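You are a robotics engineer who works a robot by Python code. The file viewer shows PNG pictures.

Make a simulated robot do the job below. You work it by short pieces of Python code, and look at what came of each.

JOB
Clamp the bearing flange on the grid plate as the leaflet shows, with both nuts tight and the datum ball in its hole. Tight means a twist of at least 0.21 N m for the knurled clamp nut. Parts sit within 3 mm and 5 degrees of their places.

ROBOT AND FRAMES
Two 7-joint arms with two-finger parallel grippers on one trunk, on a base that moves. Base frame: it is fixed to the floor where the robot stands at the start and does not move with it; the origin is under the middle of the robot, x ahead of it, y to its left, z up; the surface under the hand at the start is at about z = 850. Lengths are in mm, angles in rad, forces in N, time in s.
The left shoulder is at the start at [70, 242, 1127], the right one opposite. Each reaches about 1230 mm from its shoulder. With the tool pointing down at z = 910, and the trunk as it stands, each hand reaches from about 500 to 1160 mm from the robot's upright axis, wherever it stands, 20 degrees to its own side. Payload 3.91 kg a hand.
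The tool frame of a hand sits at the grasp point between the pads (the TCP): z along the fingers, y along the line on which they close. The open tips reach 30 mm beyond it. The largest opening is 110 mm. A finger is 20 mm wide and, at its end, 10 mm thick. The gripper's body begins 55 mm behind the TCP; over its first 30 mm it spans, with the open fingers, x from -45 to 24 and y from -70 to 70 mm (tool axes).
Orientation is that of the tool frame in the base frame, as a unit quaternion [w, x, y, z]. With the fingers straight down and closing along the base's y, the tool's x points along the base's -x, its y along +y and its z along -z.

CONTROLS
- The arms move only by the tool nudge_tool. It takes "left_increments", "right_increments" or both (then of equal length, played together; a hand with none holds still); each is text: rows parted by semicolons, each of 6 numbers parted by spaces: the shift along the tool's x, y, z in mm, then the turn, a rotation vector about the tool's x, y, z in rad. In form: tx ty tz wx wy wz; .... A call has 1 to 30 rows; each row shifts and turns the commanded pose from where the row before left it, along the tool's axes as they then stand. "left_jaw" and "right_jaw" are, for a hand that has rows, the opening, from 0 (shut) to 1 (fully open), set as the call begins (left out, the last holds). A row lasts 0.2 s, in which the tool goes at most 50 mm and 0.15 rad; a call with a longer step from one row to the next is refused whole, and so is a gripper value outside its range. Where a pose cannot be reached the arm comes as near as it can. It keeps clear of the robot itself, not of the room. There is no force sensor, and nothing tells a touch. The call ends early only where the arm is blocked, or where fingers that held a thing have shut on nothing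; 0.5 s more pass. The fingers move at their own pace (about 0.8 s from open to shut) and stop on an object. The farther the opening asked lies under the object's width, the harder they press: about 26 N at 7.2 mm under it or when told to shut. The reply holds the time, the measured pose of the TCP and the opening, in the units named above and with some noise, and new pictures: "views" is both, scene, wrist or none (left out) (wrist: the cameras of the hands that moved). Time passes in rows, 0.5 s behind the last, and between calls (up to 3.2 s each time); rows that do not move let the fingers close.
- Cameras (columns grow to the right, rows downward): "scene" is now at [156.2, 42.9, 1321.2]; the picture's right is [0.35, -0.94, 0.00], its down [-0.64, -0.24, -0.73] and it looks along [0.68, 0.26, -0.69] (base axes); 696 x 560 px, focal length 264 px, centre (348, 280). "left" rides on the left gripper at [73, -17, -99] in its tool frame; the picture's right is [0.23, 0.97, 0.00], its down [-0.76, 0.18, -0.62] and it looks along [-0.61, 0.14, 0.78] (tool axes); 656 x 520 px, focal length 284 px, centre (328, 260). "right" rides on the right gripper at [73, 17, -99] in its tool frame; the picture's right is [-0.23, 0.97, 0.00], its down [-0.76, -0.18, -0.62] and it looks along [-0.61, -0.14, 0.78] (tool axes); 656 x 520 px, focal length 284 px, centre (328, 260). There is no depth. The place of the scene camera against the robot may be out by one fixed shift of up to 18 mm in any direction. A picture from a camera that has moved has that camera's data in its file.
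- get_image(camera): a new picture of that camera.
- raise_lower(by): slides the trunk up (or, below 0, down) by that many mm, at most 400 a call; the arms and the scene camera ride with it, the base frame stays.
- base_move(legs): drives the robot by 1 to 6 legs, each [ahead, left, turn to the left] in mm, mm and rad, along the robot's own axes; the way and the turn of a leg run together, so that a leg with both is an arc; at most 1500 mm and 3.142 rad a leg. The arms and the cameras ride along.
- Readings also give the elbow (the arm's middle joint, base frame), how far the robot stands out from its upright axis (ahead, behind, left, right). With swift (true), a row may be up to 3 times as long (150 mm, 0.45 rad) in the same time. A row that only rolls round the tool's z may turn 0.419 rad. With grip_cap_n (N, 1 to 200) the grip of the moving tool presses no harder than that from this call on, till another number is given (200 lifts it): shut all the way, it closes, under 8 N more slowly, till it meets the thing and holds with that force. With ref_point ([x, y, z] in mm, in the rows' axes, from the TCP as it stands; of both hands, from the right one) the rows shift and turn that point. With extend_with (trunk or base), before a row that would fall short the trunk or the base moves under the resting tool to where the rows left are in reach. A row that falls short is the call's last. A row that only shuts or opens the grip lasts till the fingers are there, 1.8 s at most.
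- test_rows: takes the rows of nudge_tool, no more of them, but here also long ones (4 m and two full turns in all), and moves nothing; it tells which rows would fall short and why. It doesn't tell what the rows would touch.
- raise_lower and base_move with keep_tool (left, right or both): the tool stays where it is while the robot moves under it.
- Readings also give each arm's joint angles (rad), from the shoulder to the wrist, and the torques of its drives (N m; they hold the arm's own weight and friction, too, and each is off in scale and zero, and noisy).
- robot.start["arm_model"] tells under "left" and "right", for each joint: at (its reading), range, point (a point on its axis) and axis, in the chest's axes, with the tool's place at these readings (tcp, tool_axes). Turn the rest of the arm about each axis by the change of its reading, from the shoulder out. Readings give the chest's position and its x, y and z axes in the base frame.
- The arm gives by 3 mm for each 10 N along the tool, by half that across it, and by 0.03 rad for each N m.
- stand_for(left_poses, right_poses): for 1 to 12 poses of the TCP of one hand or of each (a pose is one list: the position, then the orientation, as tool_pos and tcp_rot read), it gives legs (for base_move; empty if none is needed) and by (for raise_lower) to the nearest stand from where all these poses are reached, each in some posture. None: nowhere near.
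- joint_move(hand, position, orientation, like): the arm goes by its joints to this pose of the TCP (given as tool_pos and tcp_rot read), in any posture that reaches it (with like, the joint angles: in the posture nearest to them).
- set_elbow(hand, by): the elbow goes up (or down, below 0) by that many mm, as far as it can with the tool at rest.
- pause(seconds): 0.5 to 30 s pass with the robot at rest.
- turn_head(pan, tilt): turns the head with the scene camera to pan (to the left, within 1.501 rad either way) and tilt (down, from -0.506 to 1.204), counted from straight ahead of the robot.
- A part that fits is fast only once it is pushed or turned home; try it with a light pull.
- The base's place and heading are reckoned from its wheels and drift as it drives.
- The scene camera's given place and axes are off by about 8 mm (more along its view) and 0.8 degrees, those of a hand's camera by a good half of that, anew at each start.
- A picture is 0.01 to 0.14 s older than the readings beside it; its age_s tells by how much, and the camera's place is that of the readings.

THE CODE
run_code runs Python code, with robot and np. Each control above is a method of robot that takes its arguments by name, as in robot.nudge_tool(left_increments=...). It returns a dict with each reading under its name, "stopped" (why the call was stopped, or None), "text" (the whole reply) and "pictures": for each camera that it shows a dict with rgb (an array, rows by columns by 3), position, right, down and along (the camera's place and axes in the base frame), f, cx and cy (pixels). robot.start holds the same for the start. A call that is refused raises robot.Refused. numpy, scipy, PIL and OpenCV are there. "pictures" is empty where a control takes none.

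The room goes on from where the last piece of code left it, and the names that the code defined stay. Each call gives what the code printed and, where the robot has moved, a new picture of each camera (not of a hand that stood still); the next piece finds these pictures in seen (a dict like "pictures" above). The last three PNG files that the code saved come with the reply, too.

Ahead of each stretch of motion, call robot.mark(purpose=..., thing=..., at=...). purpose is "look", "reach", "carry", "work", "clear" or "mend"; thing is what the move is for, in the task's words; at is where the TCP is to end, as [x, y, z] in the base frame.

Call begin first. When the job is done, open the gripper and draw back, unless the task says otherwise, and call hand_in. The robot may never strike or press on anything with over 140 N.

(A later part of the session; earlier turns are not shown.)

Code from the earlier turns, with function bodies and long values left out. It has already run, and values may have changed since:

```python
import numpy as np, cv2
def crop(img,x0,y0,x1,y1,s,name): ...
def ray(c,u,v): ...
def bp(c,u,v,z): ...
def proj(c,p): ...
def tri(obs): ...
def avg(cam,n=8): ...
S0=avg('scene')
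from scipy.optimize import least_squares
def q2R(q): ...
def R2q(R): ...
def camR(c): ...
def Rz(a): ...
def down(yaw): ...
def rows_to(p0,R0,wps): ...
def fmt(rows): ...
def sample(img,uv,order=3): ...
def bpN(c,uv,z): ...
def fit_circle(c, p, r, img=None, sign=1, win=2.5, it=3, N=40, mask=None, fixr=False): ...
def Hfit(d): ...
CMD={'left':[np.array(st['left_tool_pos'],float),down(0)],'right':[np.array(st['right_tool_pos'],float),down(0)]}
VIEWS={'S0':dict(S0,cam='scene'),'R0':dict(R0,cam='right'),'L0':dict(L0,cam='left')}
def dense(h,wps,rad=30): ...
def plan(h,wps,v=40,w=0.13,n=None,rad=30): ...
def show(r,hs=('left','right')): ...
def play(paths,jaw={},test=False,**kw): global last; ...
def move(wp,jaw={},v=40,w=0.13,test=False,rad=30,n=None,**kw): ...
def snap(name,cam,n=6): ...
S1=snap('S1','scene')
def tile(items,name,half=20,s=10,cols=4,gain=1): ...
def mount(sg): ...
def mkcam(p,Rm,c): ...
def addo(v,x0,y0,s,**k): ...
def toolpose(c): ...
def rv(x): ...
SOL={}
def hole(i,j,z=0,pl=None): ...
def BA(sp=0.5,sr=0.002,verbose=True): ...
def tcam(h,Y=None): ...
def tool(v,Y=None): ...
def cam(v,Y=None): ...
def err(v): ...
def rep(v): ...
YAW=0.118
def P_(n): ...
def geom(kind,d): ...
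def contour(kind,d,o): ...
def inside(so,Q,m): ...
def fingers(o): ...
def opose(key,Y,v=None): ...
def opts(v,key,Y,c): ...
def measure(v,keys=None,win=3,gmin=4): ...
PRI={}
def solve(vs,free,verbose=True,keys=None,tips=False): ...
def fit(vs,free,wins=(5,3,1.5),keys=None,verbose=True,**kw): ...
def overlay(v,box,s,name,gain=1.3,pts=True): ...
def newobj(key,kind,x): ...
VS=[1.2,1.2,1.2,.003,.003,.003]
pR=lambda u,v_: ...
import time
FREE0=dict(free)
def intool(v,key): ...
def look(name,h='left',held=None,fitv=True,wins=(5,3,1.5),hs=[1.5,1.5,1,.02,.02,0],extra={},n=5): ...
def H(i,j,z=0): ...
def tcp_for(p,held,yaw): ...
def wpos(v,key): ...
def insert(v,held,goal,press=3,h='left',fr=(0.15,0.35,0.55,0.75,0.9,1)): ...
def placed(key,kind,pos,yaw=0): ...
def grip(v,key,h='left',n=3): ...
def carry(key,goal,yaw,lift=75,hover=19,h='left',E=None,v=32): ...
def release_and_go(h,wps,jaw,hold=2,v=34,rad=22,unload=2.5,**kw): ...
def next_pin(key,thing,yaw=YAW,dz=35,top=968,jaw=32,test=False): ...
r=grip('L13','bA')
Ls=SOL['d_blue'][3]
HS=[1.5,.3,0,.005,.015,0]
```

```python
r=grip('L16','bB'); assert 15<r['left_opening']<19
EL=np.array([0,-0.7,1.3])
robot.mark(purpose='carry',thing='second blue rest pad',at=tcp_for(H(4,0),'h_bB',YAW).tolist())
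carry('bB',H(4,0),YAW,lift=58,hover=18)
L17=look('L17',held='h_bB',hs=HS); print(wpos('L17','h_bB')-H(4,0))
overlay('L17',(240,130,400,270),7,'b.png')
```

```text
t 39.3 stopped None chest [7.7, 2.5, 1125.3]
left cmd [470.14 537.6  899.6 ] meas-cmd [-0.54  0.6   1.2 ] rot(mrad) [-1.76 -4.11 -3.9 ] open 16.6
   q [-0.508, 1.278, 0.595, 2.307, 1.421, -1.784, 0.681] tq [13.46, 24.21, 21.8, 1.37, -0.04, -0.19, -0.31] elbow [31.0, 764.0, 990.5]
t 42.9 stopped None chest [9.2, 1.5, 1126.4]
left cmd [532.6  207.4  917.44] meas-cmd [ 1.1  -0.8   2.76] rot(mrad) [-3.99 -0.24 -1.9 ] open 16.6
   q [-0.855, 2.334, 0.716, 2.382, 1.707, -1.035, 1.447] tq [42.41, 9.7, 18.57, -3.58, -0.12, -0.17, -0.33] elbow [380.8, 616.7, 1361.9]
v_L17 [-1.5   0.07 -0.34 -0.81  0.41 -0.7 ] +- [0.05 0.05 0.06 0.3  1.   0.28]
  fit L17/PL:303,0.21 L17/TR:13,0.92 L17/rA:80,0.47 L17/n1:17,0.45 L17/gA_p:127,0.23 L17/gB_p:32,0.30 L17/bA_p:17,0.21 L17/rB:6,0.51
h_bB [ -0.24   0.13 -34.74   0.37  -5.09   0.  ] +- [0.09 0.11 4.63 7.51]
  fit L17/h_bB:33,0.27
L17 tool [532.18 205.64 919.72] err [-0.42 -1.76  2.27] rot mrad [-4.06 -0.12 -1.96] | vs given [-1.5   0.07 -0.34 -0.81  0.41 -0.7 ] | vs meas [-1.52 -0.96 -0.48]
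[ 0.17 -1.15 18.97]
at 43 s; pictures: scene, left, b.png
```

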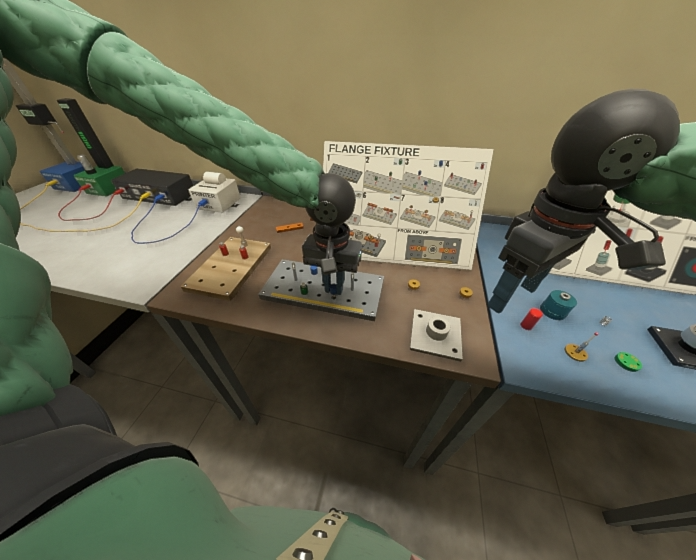

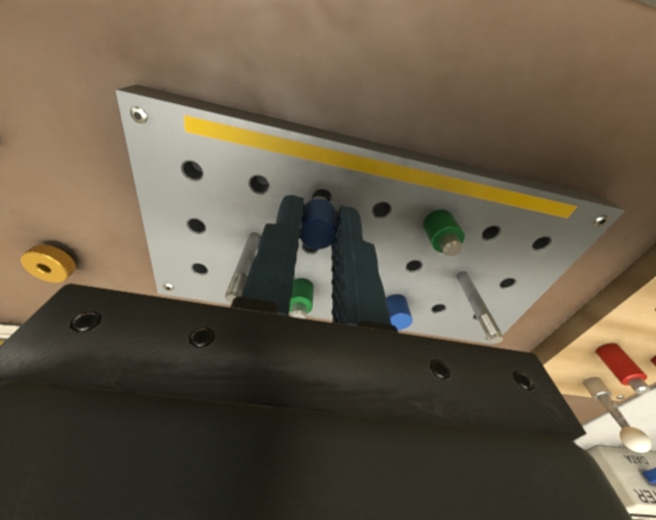

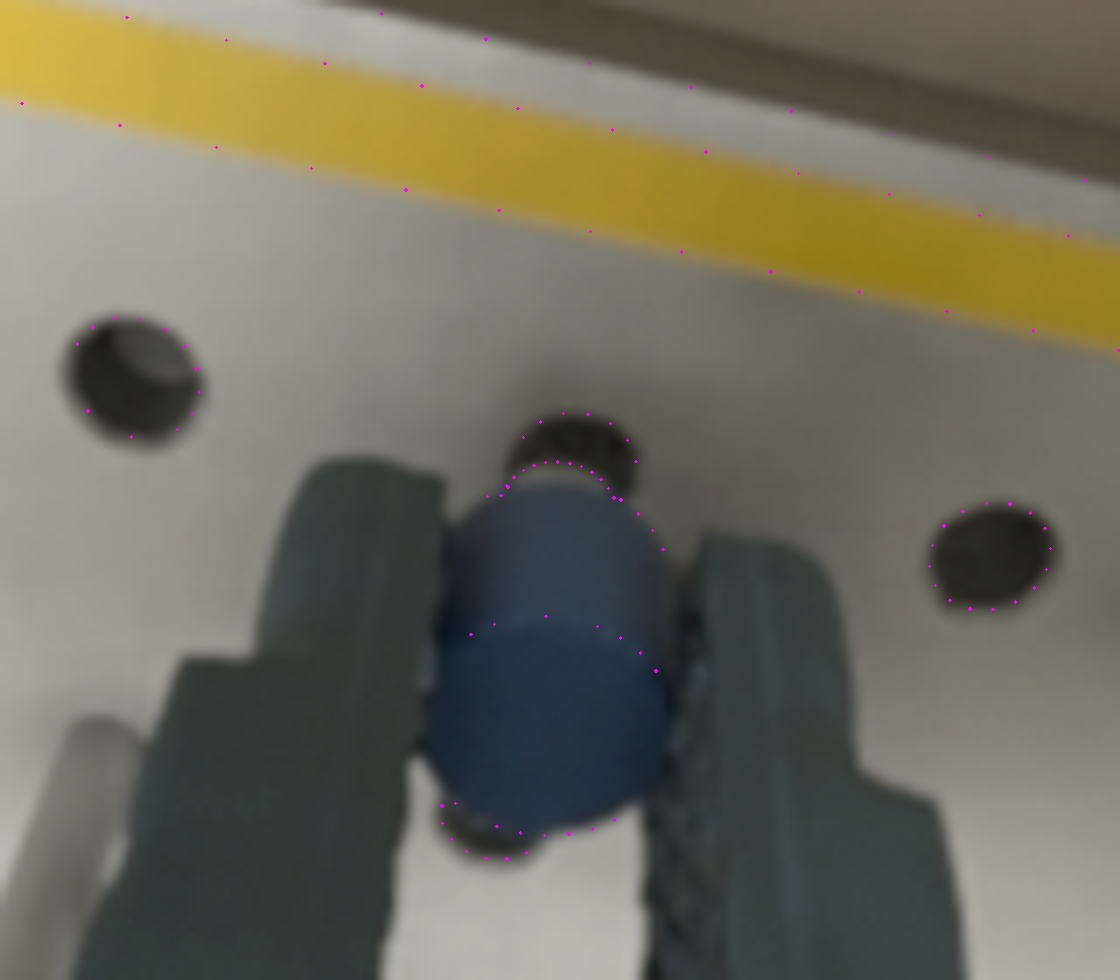

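```python
SOL['h_bB'][2]=-34.1; fit(['L17'],{'h_bB':HS},keys=['h_bB'],wins=(3,1.5))
insert('L17','h_bB',H(4,0),press=2.5,fr=(0.15,0.38,0.62,0.85,1))
L18=look('L18',held='h_bB',hs=HS); print(wpos('L18','h_bB')-H(4,0))
ct=tcam('left')
def bpx(c,u,v,x):
    o,d=ray(c,u,v); return o+d*(x-o[0])/d[0]
for X,Y in((344,430),(245,415),(195,552),(133,552),(80,690),(10,850),(682,497),(760,525),(795,665),(852,690),(885,820),(970,1090)):
    print(bpx(ct,220+X/5,110+Y/5,10))
```

```text
h_bB [ -0.5    0.09 -34.1    0.53  -1.36   0.  ] +- [0.09 0.11 4.68 7.59]
  fit L17/h_bB:34,0.25
delta [  0.08   1.22 -19.62]
t 44.1 stopped None chest [9.0, 0.2, 1127.6]
left cmd [532.67 208.62 895.33] meas-cmd [ 1.23 -1.12  6.37] rot(mrad) [-3.88 -2.23 -1.9 ] open 16.6
   q [-0.881, 2.34, 0.695, 2.381, 1.663, -1.011, 1.463] tq [37.62, 9.73, 13.96, -2.16, 0.03, -0.38, -0.43] elbow [391.9, 612.9, 1354.7]
v_L18 [-0.28  0.44  0.04  0.56  1.    0.5 ] +- [0.04 0.05 0.05 0.42 1.21 0.38]
  fit L18/PL:259,0.22 L18/TR:6,0.77 L18/rA:19,0.30 L18/gA_p:127,0.36 L18/gB_p:7,0.76 L18/bA_p:4,0.23
h_bB [ -0.56   0.08 -34.1    0.62 -16.01   0.  ] +- [0.13 0.14 4.79 9.48]
  fit L18/h_bB:25,0.10
L18 tool [532.11 207.13 900.98] err [-0.56 -1.49  5.65] rot mrad [-3.82 -2.47 -1.71] | vs given [-0.28  0.44  0.04  0.56  1.    0.5 ] | vs meas [-1.79 -0.37 -0.72]
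[-0.13  0.27  0.88]
[ 10.   -16.43  28.36]
[ 10.   -25.67  27.27]
[ 10.   -25.53   2.29]
[ 10.   -30.06   0.58]
[ 10.   -29.55 -17.7 ]
[ 10.   -29.58 -33.95]
[10.   17.14 28.97]
[10.   24.92 26.48]
[10.   25.12  2.66]
[10.   29.88  0.51]
[ 10.    29.54 -16.18]
[ 10.    30.16 -41.16]
at 44 s; pictures: scene, left
```

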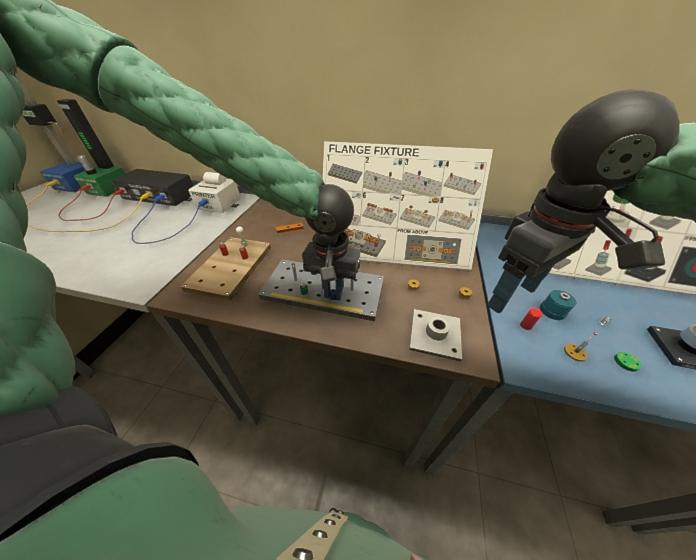

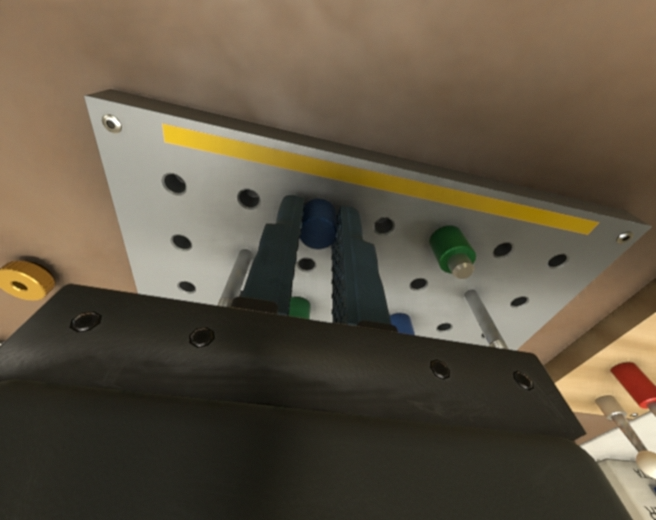

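```python
placed('bB','blue',H(4,0))
ET=np.array([-1,-0.3,1.4])
def next_pin(key,thing,yaw=YAW,dz=35,top=968,jaw=32,test=False,unload=2.5):
    tg=SOL[key][:3]+[0,0,dz]
    if not test: robot.mark(purpose='reach',thing=thing,at=tg.tolist())
    p=CMD['left'][0]; q=tg-ET
    return release_and_go('left',[([p[0],p[1],top],None),([q[0],q[1],top],down(yaw)),(q,None)],jaw,test=test,unload=unload)
next_pin('rA','first red heel post',dz=39,unload=4)
L19=look('L19',extra={'rA':[.5,.5,0,0,0,0],'rB':[.5,.5,0,0,0,0],'ball':[.5,.5,0,0,0,0],'d_red':[.5,1,.5,1,0,0]}); print(intool('L19','rA'))
overlay('L19',(200,130,500,330),5,'b.png')
```

```text
t 47.7 stopped None chest [8.5, 2.6, 1126.4]
left cmd [586.1 491.2 903.6] meas-cmd [ 1.2 -0.1  2.3] rot(mrad) [-3.99 -0.24 -1.9 ] open 31.7
   q [-0.637, 1.796, 0.478, 2.138, 1.63, -1.325, 0.796] tq [29.76, 21.53, 23.49, -1.76, -0.07, -0.11, -0.29] elbow [177.7, 766.1, 1217.6]
v_L19 [ 0.16  0.24 -0.19  1.68 -0.76  0.64] +- [0.13 0.09 0.07 0.86 1.31 0.96]
rA [584.84 490.95 866.     0.     0.     0.  ] +- [0.16 0.09]
rB [577.78 550.81 866.     0.     0.     0.  ] +- [0.2  0.11]
ball [630.56 526.66 866.     0.     0.     0.  ] +- [0.31 0.15]
d_red [ 8.81 29.11  5.01 37.17  4.8  11.08] +- [0.04 0.16 0.03 0.13]
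  fit L19/PL:36,0.10 L19/TR:35,0.10 L19/rA:124,0.27 L19/rB:123,0.21 L19/ball:26,0.14
L19 tool [585.83 490.83 905.55] err [-0.27 -0.37  1.95] rot mrad [-2.78 -0.05 -1.43] | vs given [ 0.16  0.24 -0.19  1.68 -0.76  0.64] | vs meas [-1.47 -0.27 -0.35]
[ -0.96   0.34 -39.55]
at 48 s; pictures: scene, left, b.png
```

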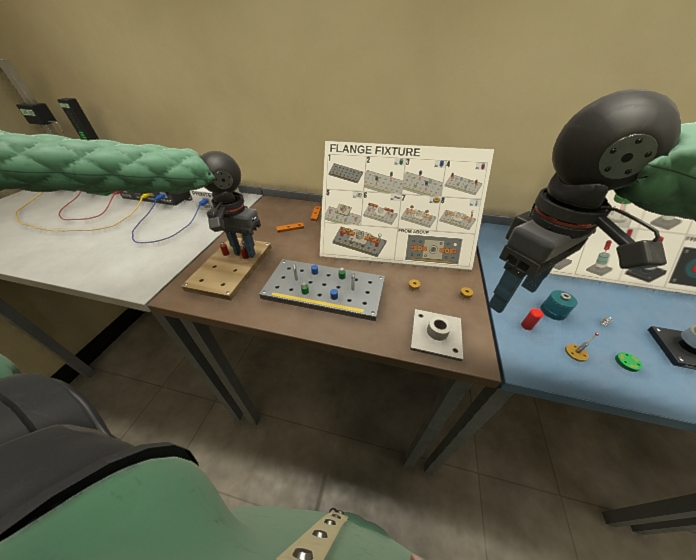

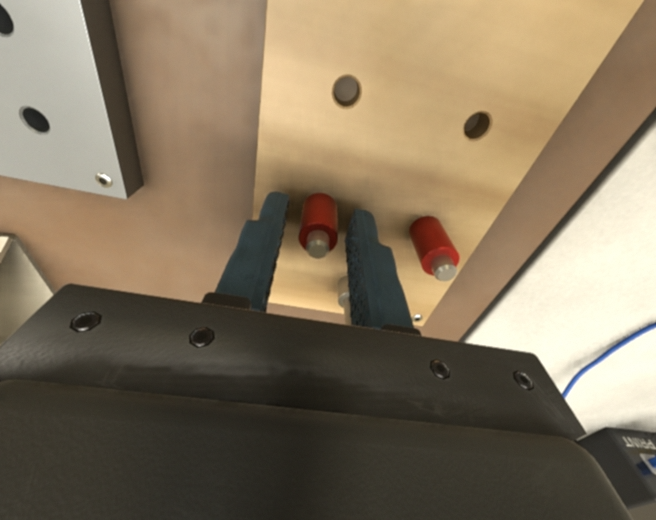

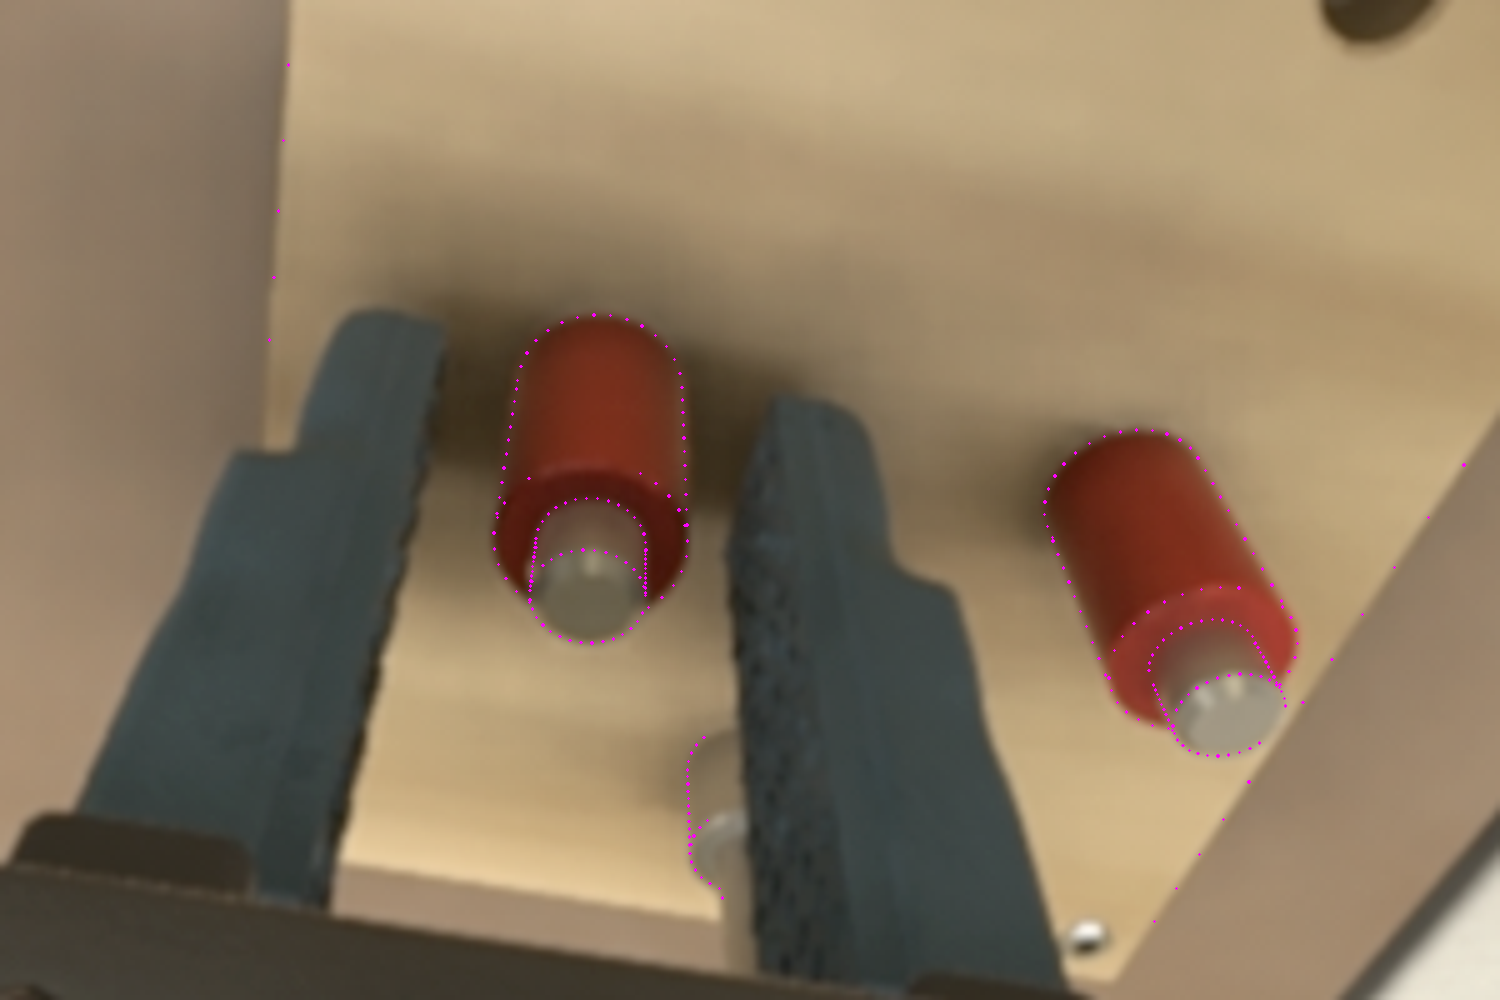

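```python
r=grip('L19','rA'); assert 15<r['left_opening']<19
EL=np.array([-0.3,-0.5,1.6])
robot.mark(purpose='carry',thing='first red heel post',at=tcp_for(H(0,1),'h_rA',YAW).tolist())
carry('rA',H(0,1),YAW,lift=50,hover=18,v=26)
L20=look('L20',held='h_rA',hs=HS); print(wpos('L20','h_rA')-H(0,1))
```

```text
t 48.6 stopped None chest [8.5, 2.5, 1126.4]
left cmd [586.06 491.54 903.6 ] meas-cmd [ 1.94 -1.14  1.5 ] rot(mrad) [-6.11  1.64 -1.9 ] open 16.7
   q [-0.635, 1.794, 0.478, 2.14, 1.63, -1.325, 0.796] tq [29.12, 22.01, 24.31, -1.75, -0.01, -0.17, -0.3] elbow [177.8, 766.4, 1218.7]
t 51.3 stopped None chest [8.7, 2.4, 1124.6]
left cmd [551.7  354.47 921.95] meas-cmd [-0.8  -0.87  2.85] rot(mrad) [-3.99 -0.24 -1.9 ] open 16.7
   q [-0.714, 2.007, 0.564, 2.318, 1.682, -1.203, 1.107] tq [33.56, 17.08, 21.2, -2.8, -0.01, -0.15, -0.31] elbow [252.9, 721.8, 1294.4]
v_L20 [-1.05  0.45 -0.1  -0.37 -0.78  0.65] +- [0.04 0.04 0.04 0.3  0.7  0.19]
  fit L20/PL:205,0.30 L20/TR:42,0.19 L20/rB:114,0.37 L20/ball:6,0.64 L20/gA_p:128,0.32 L20/gB_p:122,0.33 L20/bA_p:69,0.21 L20/bB_p:28,0.55
h_rA [ -0.27   0.23 -39.55   1.57  -2.18   0.  ] +- [0.12 0.1  2.95 3.64]
  fit L20/h_rA:96,0.33
L20 tool [550.45 353.76 924.31] err [-1.25 -0.71  2.37] rot mrad [-5.55  0.05 -2.96] | vs given [-1.05  0.45 -0.1  -0.37 -0.78  0.65] | vs meas [-0.45  0.16 -0.49]
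[-0.27 -0.27 18.77]
at 51 s; pictures: scene, left
```

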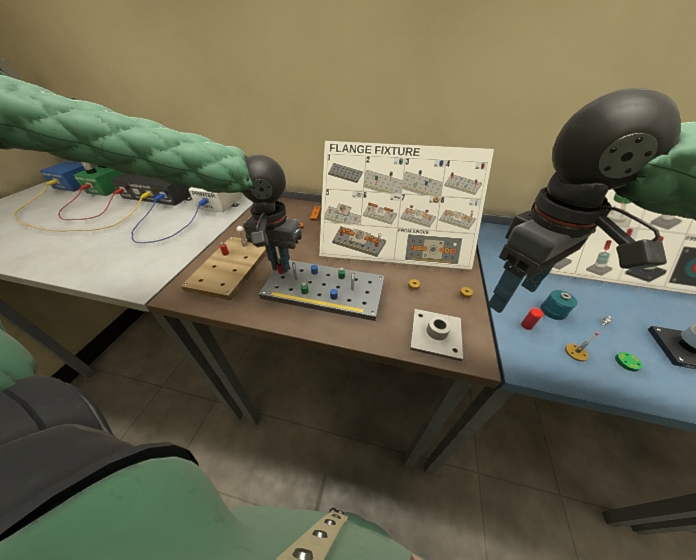

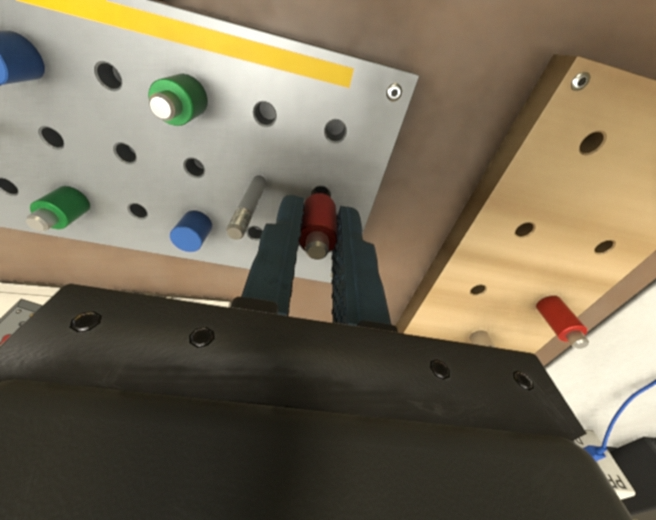

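```python
FR=(0.15,0.38,0.62,0.85,1)
insert('L20','h_rA',H(0,1),press=2.2,fr=FR)
L21=look('L21',held='h_rA',hs=HS); print(wpos('L21','h_rA')-H(0,1))
```

```text
delta [  0.27   0.27 -18.77]
t 52.5 stopped None chest [8.3, 2.3, 1124.7]
left cmd [551.97 354.74 900.98] meas-cmd [ 0.73 -1.14  4.52] rot(mrad) [-2.12  1.88 -1.9 ] open 16.7
   q [-0.745, 2.021, 0.55, 2.313, 1.651, -1.169, 1.117] tq [30.24, 16.67, 19.14, -2.3, -0.09, 0.5, -0.2] elbow [263.6, 721.7, 1290.4]
v_L21 [-1.62  0.33 -0.21  1.06 -1.5  -1.08] +- [0.03 0.03 0.04 0.35 0.68 0.23]
  fit L21/PL:189,0.37 L21/TR:32,0.17 L21/rB:42,0.40 L21/gA_p:125,0.42 L21/gB_p:97,0.46 L21/bA_p:69,0.20 L21/bB_p:4,0.21
h_rA [ -0.27   0.18 -39.55   1.75   2.29   0.  ] +- [0.11 0.12 3.6  3.79]
  fit L21/h_rA:86,0.32
L21 tool [551.44 354.07 905.47] err [-0.53 -0.67  4.48] rot mrad [-3.01  0.27 -2.93] | vs given [-1.62  0.33 -0.21  1.06 -1.5  -1.08] | vs meas [-1.26  0.47 -0.03]
[ 0.72  0.09 -0.08]
at 53 s; pictures: scene, left
```

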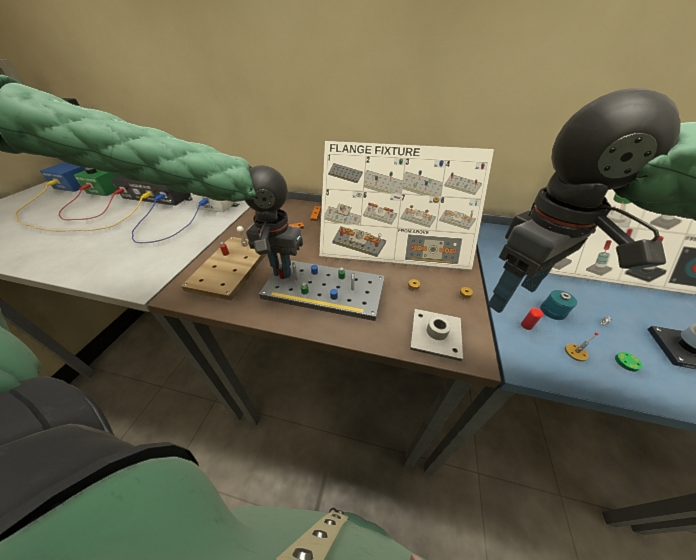

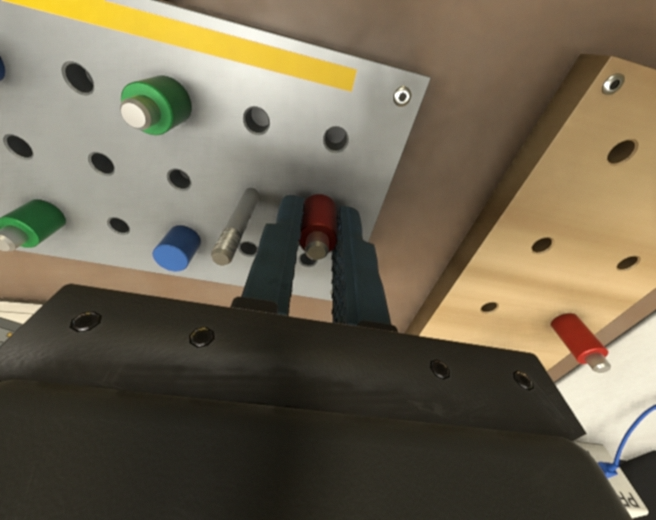

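```python
placed('rA','red',H(0,1))
ET=np.array([-0.7,-0.4,1.6])
next_pin('rB','second red heel post',dz=39,unload=2.5,jaw=28,top=962)
L22=look('L22'); print(intool('L22','rB'))
q=H(6,1,39)
move({'left':[(CMD['left'][0]+[0,0,75],None),(q+[0,0,75],None),(q,None)]},test=True)
```

```text
t 55.5 stopped None chest [6.3, 3.4, 1127.6]
left cmd [578.48 551.21 903.4 ] meas-cmd [-0.28 -2.11  2.2 ] rot(mrad) [-1.64 -6.11 -1.9 ] open 27.3
   q [-0.571, 1.648, 0.473, 2.096, 1.569, -1.443, 0.679] tq [25.82, 23.79, 24.68, -0.5, -0.09, -0.18, -0.3] elbow [131.3, 781.0, 1160.1]
v_L22 [-0.9  -0.02  0.13 -3.78 -0.09  0.69] +- [0.13 0.06 0.16 1.49 1.73 1.14]
  fit L22/TR:33,0.01 L22/rB:121,0.20
L22 tool [575.93 549.82 905.28] err [-2.55 -1.39  1.88] rot mrad [-2.52 -6.02 -1.55] | vs given [-0.9  -0.02  0.13 -3.78 -0.09  0.69] | vs meas [-2.27  0.72 -0.32]
[  1.73   0.89 -39.29]
16 rows every row is in reach
at 56 s; pictures: scene, left
```

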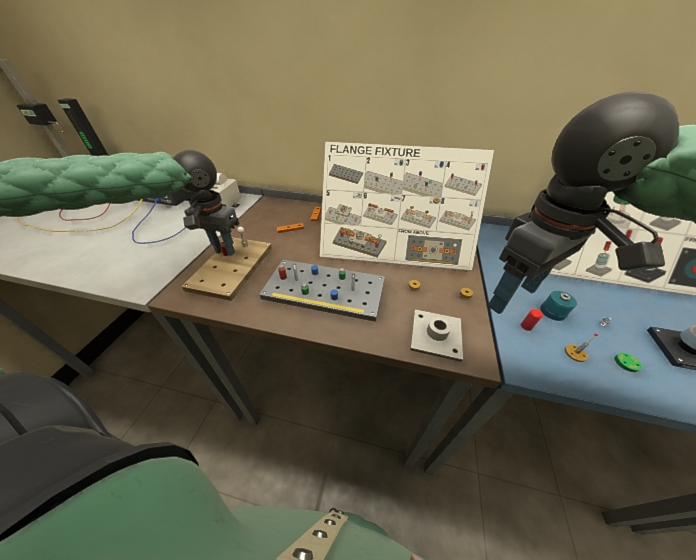

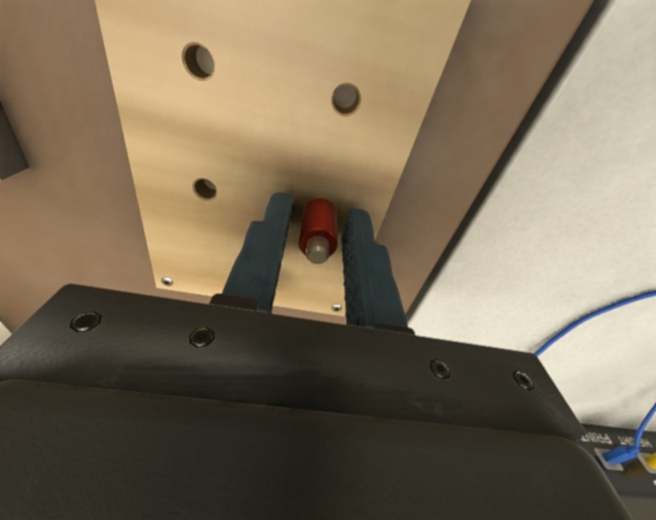

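```python
r=grip('L22','rB'); assert 15<r['left_opening']<19
EL=np.array([0.2,-1.3,1.8])
robot.mark(purpose='carry',thing='second red heel post',at=tcp_for(H(6,1),'h_rB',YAW).tolist())
carry('rB',H(6,1),YAW,lift=86,hover=19,v=34)
L23=look('L23',held='h_rB',hs=HS); print(wpos('L23','h_rB')-H(6,1))
```

```text
t 56.5 stopped None chest [6.3, 3.4, 1127.7]
left cmd [578.37 552.1  903.4 ] meas-cmd [-1.27 -1.1   2.3 ] rot(mrad) [-1.76 -4.11 -1.9 ] open 16.8
   q [-0.571, 1.649, 0.473, 2.093, 1.573, -1.442, 0.677] tq [25.04, 24.59, 25.11, -1.41, -0.1, -0.02, -0.21] elbow [129.8, 779.4, 1161.9]
t 61.4 stopped None chest [9.8, 0.2, 1125.8]
left cmd [574.14 140.47 922.49] meas-cmd [0.16 0.33 2.01] rot(mrad) [-1.76 -4.11 -1.9 ] open 16.8
   q [-0.892, 2.506, 0.775, 2.278, 1.789, -0.983, 1.475] tq [47.62, 6.58, 18.96, -3.38, -0.06, -0.08, -0.23] elbow [435.4, 542.2, 1390.2]
v_L23 [-0.63  0.48 -0.97  3.25  0.11  2.54] +- [0.05 0.05 0.05 0.33 0.73 0.25]
  fit L23/PL:279,0.37 L23/TR:11,0.07 L23/FL:53,0.46 L23/n1:88,0.58 L23/gA_p:124,0.30 L23/gB_p:108,0.30 L23/bA_p:69,0.30 L23/bB_p:66,0.38 L23/rA_p:25,0.84
h_rB [  1.15   0.16 -39.29   0.16   7.74   0.  ] +- [0.14 0.1  3.1  4.27]
  fit L23/h_rB:86,0.30
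L23 tool [573.22 139.35 923.43] err [-0.92 -1.12  0.94] rot mrad [ 3.15 -2.77 -0.14] | vs given [-0.63  0.48 -0.97  3.25  0.11  2.54] | vs meas [-1.08 -1.45 -1.07]
[-1.59  0.25 18.14]
at 61 s; pictures: scene, left
```

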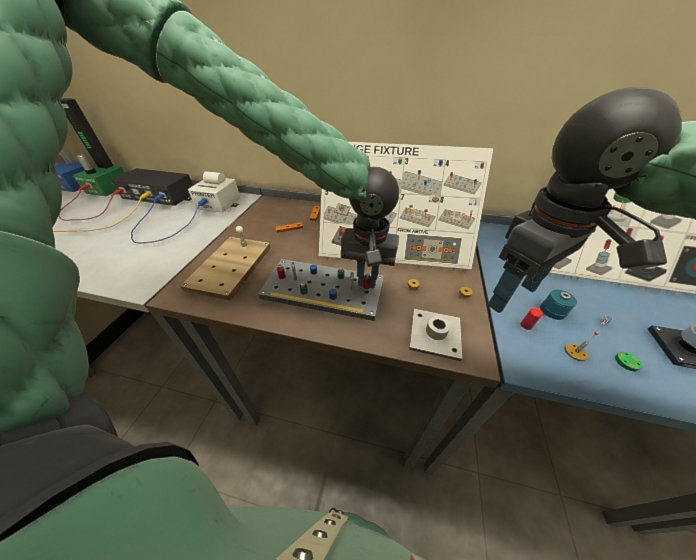

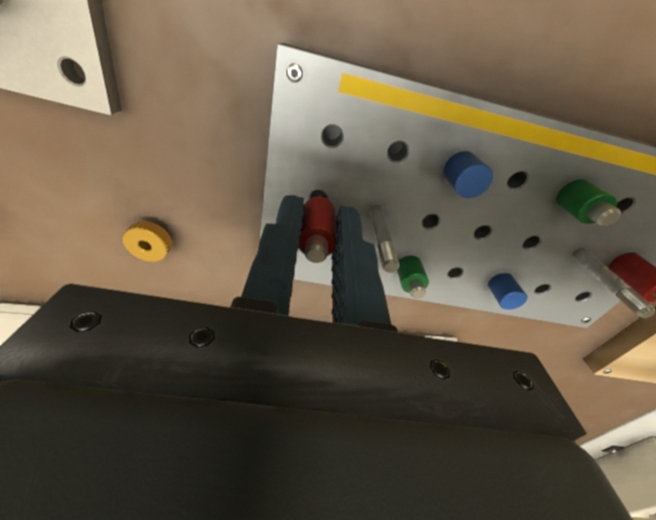

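```python
insert('L23','h_rB',H(6,1)-[0.4,0,0],press=2.4,fr=FR)
L24=look('L24',held='h_rB',hs=HS); print(wpos('L24','h_rB')-H(6,1))
```

```text
delta [  1.19  -0.25 -18.14]
t 62.6 stopped None chest [9.9, 0.3, 1125.9]
left cmd [575.33 140.23 901.94] meas-cmd [ 1.97 -1.33  4.86] rot(mrad) [ 0.35 -5.99 -1.9 ] open 16.8
   q [-0.916, 2.522, 0.757, 2.271, 1.756, -0.958, 1.492] tq [44.96, 6.76, 17.94, -3.1, 0.05, 0.52, -0.17] elbow [446.1, 536.0, 1380.1]
v_L24 [-1.6   1.2  -0.61  3.83 -0.53  2.21] +- [0.04 0.04 0.04 0.33 0.71 0.26]
  fit L24/PL:240,0.47 L24/TR:6,0.07 L24/FL:40,0.40 L24/n1:73,0.50 L24/gA_p:110,0.35 L24/gB_p:108,0.30 L24/bA_p:69,0.30 L24/bB_p:68,0.38 L24/rA_p:8,1.02
h_rB [  1.36   0.17 -39.29   0.17   5.03   0.  ] +- [0.12 0.12 3.59 3.8 ]
  fit L24/h_rB:81,0.25
L24 tool [574.96 138.77 904.8 ] err [-0.37 -1.45  2.85] rot mrad [ 4.82 -4.53 -0.67] | vs given [-1.6   1.2  -0.61  3.83 -0.53  2.21] | vs meas [-2.34 -0.13 -2.  ]
[ 0.43 -0.23 -0.48]
at 63 s; pictures: scene, left
```

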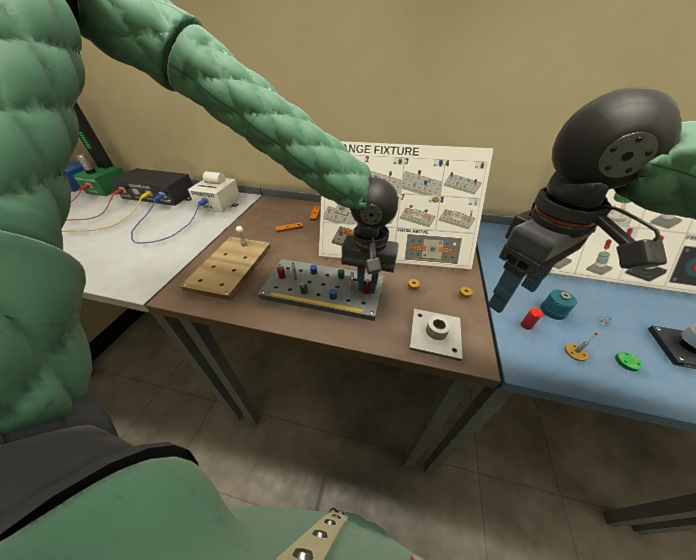

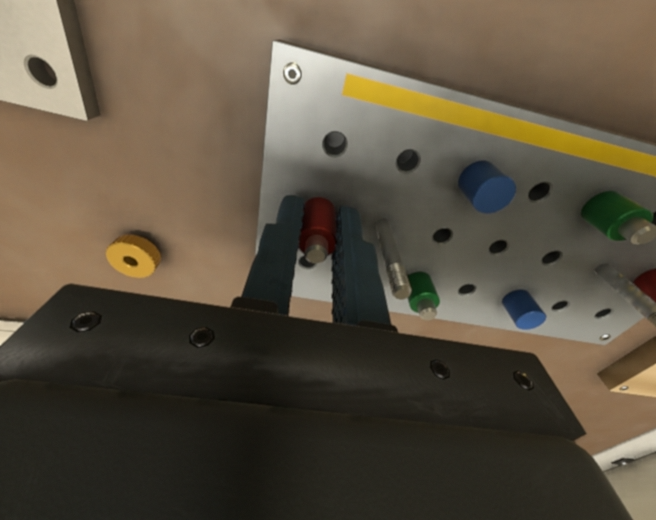

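```python
placed('rB','red',H(6,1))
vs=['L0','L1','L2','L4','L11','L14','L17','L19','L20','L23','R0','R1','S0']
free=dict(FREE0); free.update({'v_'+v:VS for v in vs}); free['d_plate']=[1,1,1,1,1,.5,1,.5,0,0]
for k in('gA_p','gB_p','bA_p','bB_p','rA_p'): free[k]=[.3,.3,0,0,0,0]
t0=time.time(); fit(vs,free,wins=(2,1.5),tips=True); print(time.time()-t0)
for k,hh in dict(gA_p=(2,0),gB_p=(4,2),bA_p=(2,2),bB_p=(4,0),rA_p=(0,1)).items(): print(k,SOL[k][:3]-H(*hh))
cS,cR=cam('S0'),cam('R0')
print('strap1 holes',tri([(cS,175+911/8,195+250/8),(cR,320+1126/4,888/4)]),tri([(cS,175+1002/8,195+237/8),(cR,320+1029/4,950/4)]))
for X,Y in((988,961),(1012,984),(1249,835),(1226,803)): print(bp(cR,320+X/4,Y/4,860))
print('strap2',bp(cS,175+1131/8,195+141/8,860),bp(cS,175+1146/8,195+104/8,860),bp(cS,175+1117/8,195+186/8,860))
print('leaf bottom',bp(cS,320.3,256,850),bp(cS,473,270,850))
c1=cam('L1'); print('leaf L1',bp(c1,476/4,928/4,850),bp(c1,580/4,1170/4,850))
```

```text
v_L0 [-1.33  1.3  -0.47 -0.75  0.06 -0.12] +- [0.55 0.36 0.5  1.3  1.6  1.04]
v_L1 [-0.2  -0.24 -0.73  1.7  -0.4   0.53] +- [0.29 0.19 0.23 1.02 1.28 0.92]
v_L2 [-1.41 -0.59  0.17 -0.42 -0.13  1.25] +- [0.25 0.16 0.19 1.04 1.29 0.95]
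v_R0 [-1.51 -0.73 -1.16 -0.85  1.79 -0.2 ] +- [0.42 0.27 0.35 1.92 2.18 1.53]
v_R1 [-0.33 -1.44 -0.21  0.05  0.92  0.27] +- [0.49 0.31 0.55 2.01 2.19 1.53]
v_S0 [-0.16 -0.08 -0.06 -0.63 -0.56 -0.54] +- [1.19 1.19 1.19 2.87 2.88 2.87]
m_left [ 0.44  5.9   2.31  3.74 -1.09  5.52] +- [0.17 0.14 0.18 0.83 0.92 1.12]
m_right [ 0.09 -0.14 -0.49  0.22  6.96 -2.75] +- [0.33 0.34 0.36 1.9  2.2  1.5 ]
m_scene [-11.45  -5.62  -4.35   3.29  10.34  -2.23] +- [1.36 1.38 1.35 3.09 3.06 2.95]
tip [ 9.43 30.01  0.57] +- [0.06 0.14 0.1 ]
PL [563.24 246.61 866.     0.     0.   118.2 ] +- [0.13 0.13 0.95]
TR [551.28 517.03 866.     0.     0.   117.73] +- [0.27 0.16 1.13]
FL [ 524.13  -31.45  850.      0.      0.   1666.46] +- [0.32 0.19 1.5 ]
d_plate [ 67.93 139.97 -63.91 -56.03 110.06   5.06  -0.87   3.87  54.    16.  ] +- [0.03 0.04 0.03 0.03 0.09 0.01 0.04 0.02]
d_tray [110.08  65.06  16.  ] +- [0.09 0.06]
d_green [ 8.79 19.64  5.   27.29  4.8  11.08] +- [0.01 0.05 0.01 0.05]
d_red [ 8.7  29.15  4.96 37.19  4.8  11.08] +- [0.02 0.06 0.02 0.05]
d_blue [ 8.74 19.48  4.8  11.08] +- [0.02 0.06]
d_ball [ 7.79 15.    4.15  8.25 55.44  4.8  11.08] +- [0.06 0.13 0.14 0.12 0.25]
d_flange [50.03  7.03 21.5  32.98 12.91  5.3  52.24] +- [0.09 0.2  0.06 0.26 0.07 0.04 0.07]
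d_nut [13.78 12.77  4.02] +- [0.05 0.14 0.06]
gA [530.08 484.34 866.     0.     0.     0.  ] +- [0.24 0.15]
gB [522.92 544.14 866.     0.     0.     0.  ] +- [0.29 0.17]
bA [475.38 477.98 866.     0.     0.     0.  ] +- [0.24 0.18]
bB [468.22 537.58 866.     0.     0.     0.  ] +- [0.28 0.19]
rA [584.88 490.97 866.     0.     0.     0.  ] +- [0.24 0.15]
rB [577.83 550.83 866.     0.     0.     0.  ] +- [0.3  0.18]
ball [631.03 526.66 866.     0.     0.     0.  ] +- [0.28 0.19]
n1 [650.82  38.8  850.     0.     0.     0.  ] +- [0.29 0.19]
n2 [667.83 -84.85 850.     0.     0.     0.  ] +- [0.41 0.27]
v_L4 [-0.44  0.63 -1.01  0.48 -0.84  0.54] +- [0.17 0.15 0.19 0.87 1.26 0.89]
v_L11 [-1.11 -0.34  0.87  1.24  0.55  0.13] +- [0.18 0.14 0.19 0.88 1.11 0.92]
v_L14 [-0.27 -0.28 -0.68  0.27 -0.58 -2.16] +- [0.17 0.14 0.19 0.87 1.1  0.89]
v_L17 [-1.64 -0.26 -0.43 -0.21  0.75 -0.73] +- [0.18 0.14 0.19 0.87 1.23 0.9 ]
v_L19 [ 0.11  0.12 -0.11  0.92 -0.33 -0.01] +- [0.26 0.16 0.2  1.06 1.42 1.01]
v_L20 [-1.18  0.14 -0.13 -0.03 -0.44  0.8 ] +- [0.18 0.14 0.19 0.88 1.11 0.89]
v_L23 [-0.95  0.15 -0.53  1.12 -0.22  0.73] +- [0.21 0.14 0.19 0.91 1.13 0.92]
gA_p [523.15 278.01 866.     0.     0.     0.  ] +- [0.13 0.13]
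gB_p [603.37 215.12 866.     0.     0.     0.  ] +- [0.14 0.14]
bA_p [594.69 286.69 866.     0.     0.     0.  ] +- [0.13 0.14]
bB_p [531.99 206.8  866.     0.     0.     0.  ] +- [0.14 0.14]
rA_p [550.86 354.47 866.     0.     0.     0.  ] +- [0.17 0.19]
  fit L0/PL:80,0.35 L0/TR:79,0.13 L0/gA:114,0.37 L0/gB:114,0.37 L0/bA:69,0.18 L0/bB:70,0.20 L0/rA:102,0.39 L0/rB:3,0.31 L1/PL:217,0.20 L1/TR:70,0.10 L1/gA:106,0.19 L1/gB:99,0.22 L1/bA:63,0.48 L1/bB:62,0.20 L1/rA:116,0.23 L1/rB:9,0.11 L1/ball:89,0.26 L2/PL:55,0.20 L2/TR:45,0.21 L2/gA:130,0.33 L2/gB:129,0.20 L2/bA:42,0.49 L2/bB:67,0.31 L2/rA:28,0.13 L4/PL:320,0.19 L4/TR:25,0.53 L4/gB:20,0.20 L4/bA:20,0.20 L4/rA:22,0.28 L4/rB:67,0.25 L4/h_gA:95,0.38 L11/PL:308,0.17 L11/TR:20,0.33 L11/ball:14,0.46 L11/n1:29,0.39 L11/gA_p:123,0.22 L11/h_gB:89,0.23 L14/PL:251,0.18 L14/TR:24,0.43 L14/rA:102,0.27 L14/ball:61,0.13 L14/gA_p:72,0.56 L14/gB_p:129,0.20 L14/h_bA:33,0.16 L17/PL:305,0.18 L17/TR:12,0.59 L17/rA:72,0.31 L17/n1:26,0.26 L17/gA_p:128,0.21 L17/gB_p:32,0.40 L17/bA_p:17,0.29 L17/rB:6,0.30 L17/h_bB:32,0.24 L19/PL:37,0.19 L19/TR:35,0.11 L19/rA:126,0.28 L19/rB:124,0.18 L19/ball:23,0.11 L20/PL:204,0.20 L20/TR:42,0.11 L20/rB:116,0.31 L20/ball:6,0.09 L20/gA_p:125,0.23 L20/gB_p:127,0.31 L20/bA_p:69,0.19 L20/bB_p:32,0.20 L20/h_rA:98,0.42 L23/PL:278,0.27 L23/TR:12,0.20 L23/FL:53,0.24 L23/n1:91,0.36 L23/gA_p:129,0.34 L23/gB_p:107,0.32 L23/bA_p:68,0.19 L23/bB_p:69,0.22 L23/rA_p:25,0.29 L23/h_rB:91,0.26 R0/PL:508,0.21 R0/TR:14,0.13 R0/FL:256,0.18 R0/n1:98,0.15 R0/n2:94,0.19 R1/PL:69,0.34 R1/TR:39,0.08 R1/gA:13,0.25 R1/bA:45,0.25 R1/bB:59,0.12 R1/rA:2,0.29 R1/ball:6,0.23 R1/FL:251,0.17 R1/n1:75,0.22 R1/n2:21,0.19 S0/PL:415,0.20 S0/TR:90,0.11 S0/gA:121,0.27 S0/gB:110,0.28 S0/bA:69,0.19 S0/bB:68,0.20 S0/rA:119,0.21 S0/rB:122,0.33 S0/ball:91,0.21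 S0/FL:240,0.14 S0/n1:101,0.19 S0/n2:101,0.13
19.95917296409607
gA_p [-0.1 -0.1  0. ]
gB_p [0.13 0.02 0.  ]
bA_p [-0.06  0.08  0.  ]
bB_p [0.26 0.18 0.  ]
rA_p [0.35 0.62 0.  ]
strap1 holes (array([775.37, 468.9 , 858.7 ]), [array([0., 0.]), array([0.1, 0. ])]) (array([798.06, 440.23, 858.76]), [array([-0.1, -0.1]), array([-0.4, -0.1])])
[799.37 425.31 860.  ]
[813.93 438.03 860.  ]
[759.25 503.96 860.  ]
[742.77 490.38 860.  ]
strap2 [886.27 423.49 860.  ] [918.81 431.51 860.  ] [849.54 412.61 860.  ]
leaf bottom [680.16 314.39 850.  ] [773.67 -98.38 850.  ]
leaf L1 [679.4  311.28 850.  ] [768.84 333.61 850.  ]
at 63 s; pictures: none, as the robot has not moved
```

```python
VIEWS['S1']['objs']=['PL','TR','gA','gB','bA','bB','FL','n1','n2']; fit(['S1'],{'v_S1':VS},wins=(2,1.5))
cS1=cam('S1')
uvl=np.array([[68,882],[1134,977],[1290,133],[104,77]])/7+[310,130]
def leaf(x):
    a=np.array([x[0],x[1],850]); f=np.array([np.cos(x[2]),np.sin(x[2]),0]); rgt=np.array([f[1],-f[0],0]); up=f*x[4]+[0,0,x[5]]
    return np.array([a,a+rgt*x[3],a+rgt*x[3]+up,a+up])
f=least_squares(lambda x:np.r_[(proj(cS1,leaf(x))-uvl).ravel(),proj(c1,leaf(x)[0])-[119,232]],[680,312,.22,420,100,250]); LF=f.x; print(LF,f.fun); print(leaf(LF))
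def lf(p): return Rz(-LF[2])@(np.array(p)-[LF[0],LF[1],850])
print('strap2 in leaflet axes',lf(bp(cS,175+1131/8,195+141/8,859)),lf(bp(cS,175+1146/8,195+104/8,859)),'strap1',lf([775.4,468.9,859]))
ct=tcam('left'); cr=tcam('right')
for u,v_ in((66,285),(535,353),(584,434),(0,345)): print('L body',bpx(ct,u,v_,24))
for u,v_ in((111,342),(555,281),(56,424),(620,368)): print('R body',bpx(cr,u,v_,24))
S2=snap('S2','scene')
crop(S2['rgb'],300,150,440,320,7,'a.png'); crop(S0['rgb'],340,0,490,230,5,'b.png'); crop(S1['rgb'],470,80,696,320,5,'c.png')
```

```text
v_S1 [-0.15 -0.15 -0.18 -0.36 -0.6  -0.5 ] +- [0.46 0.5  0.5  0.61 0.98 0.52]
  fit S1/PL:419,0.20 S1/TR:94,0.11 S1/gA:119,0.31 S1/gB:120,0.40 S1/bA:70,0.15 S1/bB:69,0.18 S1/FL:238,0.20 S1/n1:98,0.19 S1/n2:96,0.19
[679.   311.69   0.23 420.2  145.29 263.78] [ 0.63  0.48 -0.15 -0.3   0.16  0.    0.32  0.04  0.38 -0.19]
[[ 679.    311.69  850.  ]
 [ 775.23  -97.34  850.  ]
 [ 916.67  -64.07 1113.78]
 [ 820.43  344.96 1113.78]]
strap2 in leaflet axes [229.14  61.81   9.  ] [262.73  62.17   9.  ] strap1 [129.84 130.96   9.  ]
L body [ 24.   -53.09 -56.06]
L body [ 24.    52.89 -55.51]
L body [ 24.    52.14 -73.91]
L body [ 24.   -53.5  -69.95]
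R body [ 24.   -53.42 -53.86]
R body [ 24.    53.46 -56.04]
R body [ 24.   -52.52 -74.19]
R body [ 24.    51.55 -75.33]
at 63 s; pictures: a.png, b.png, c.png
```

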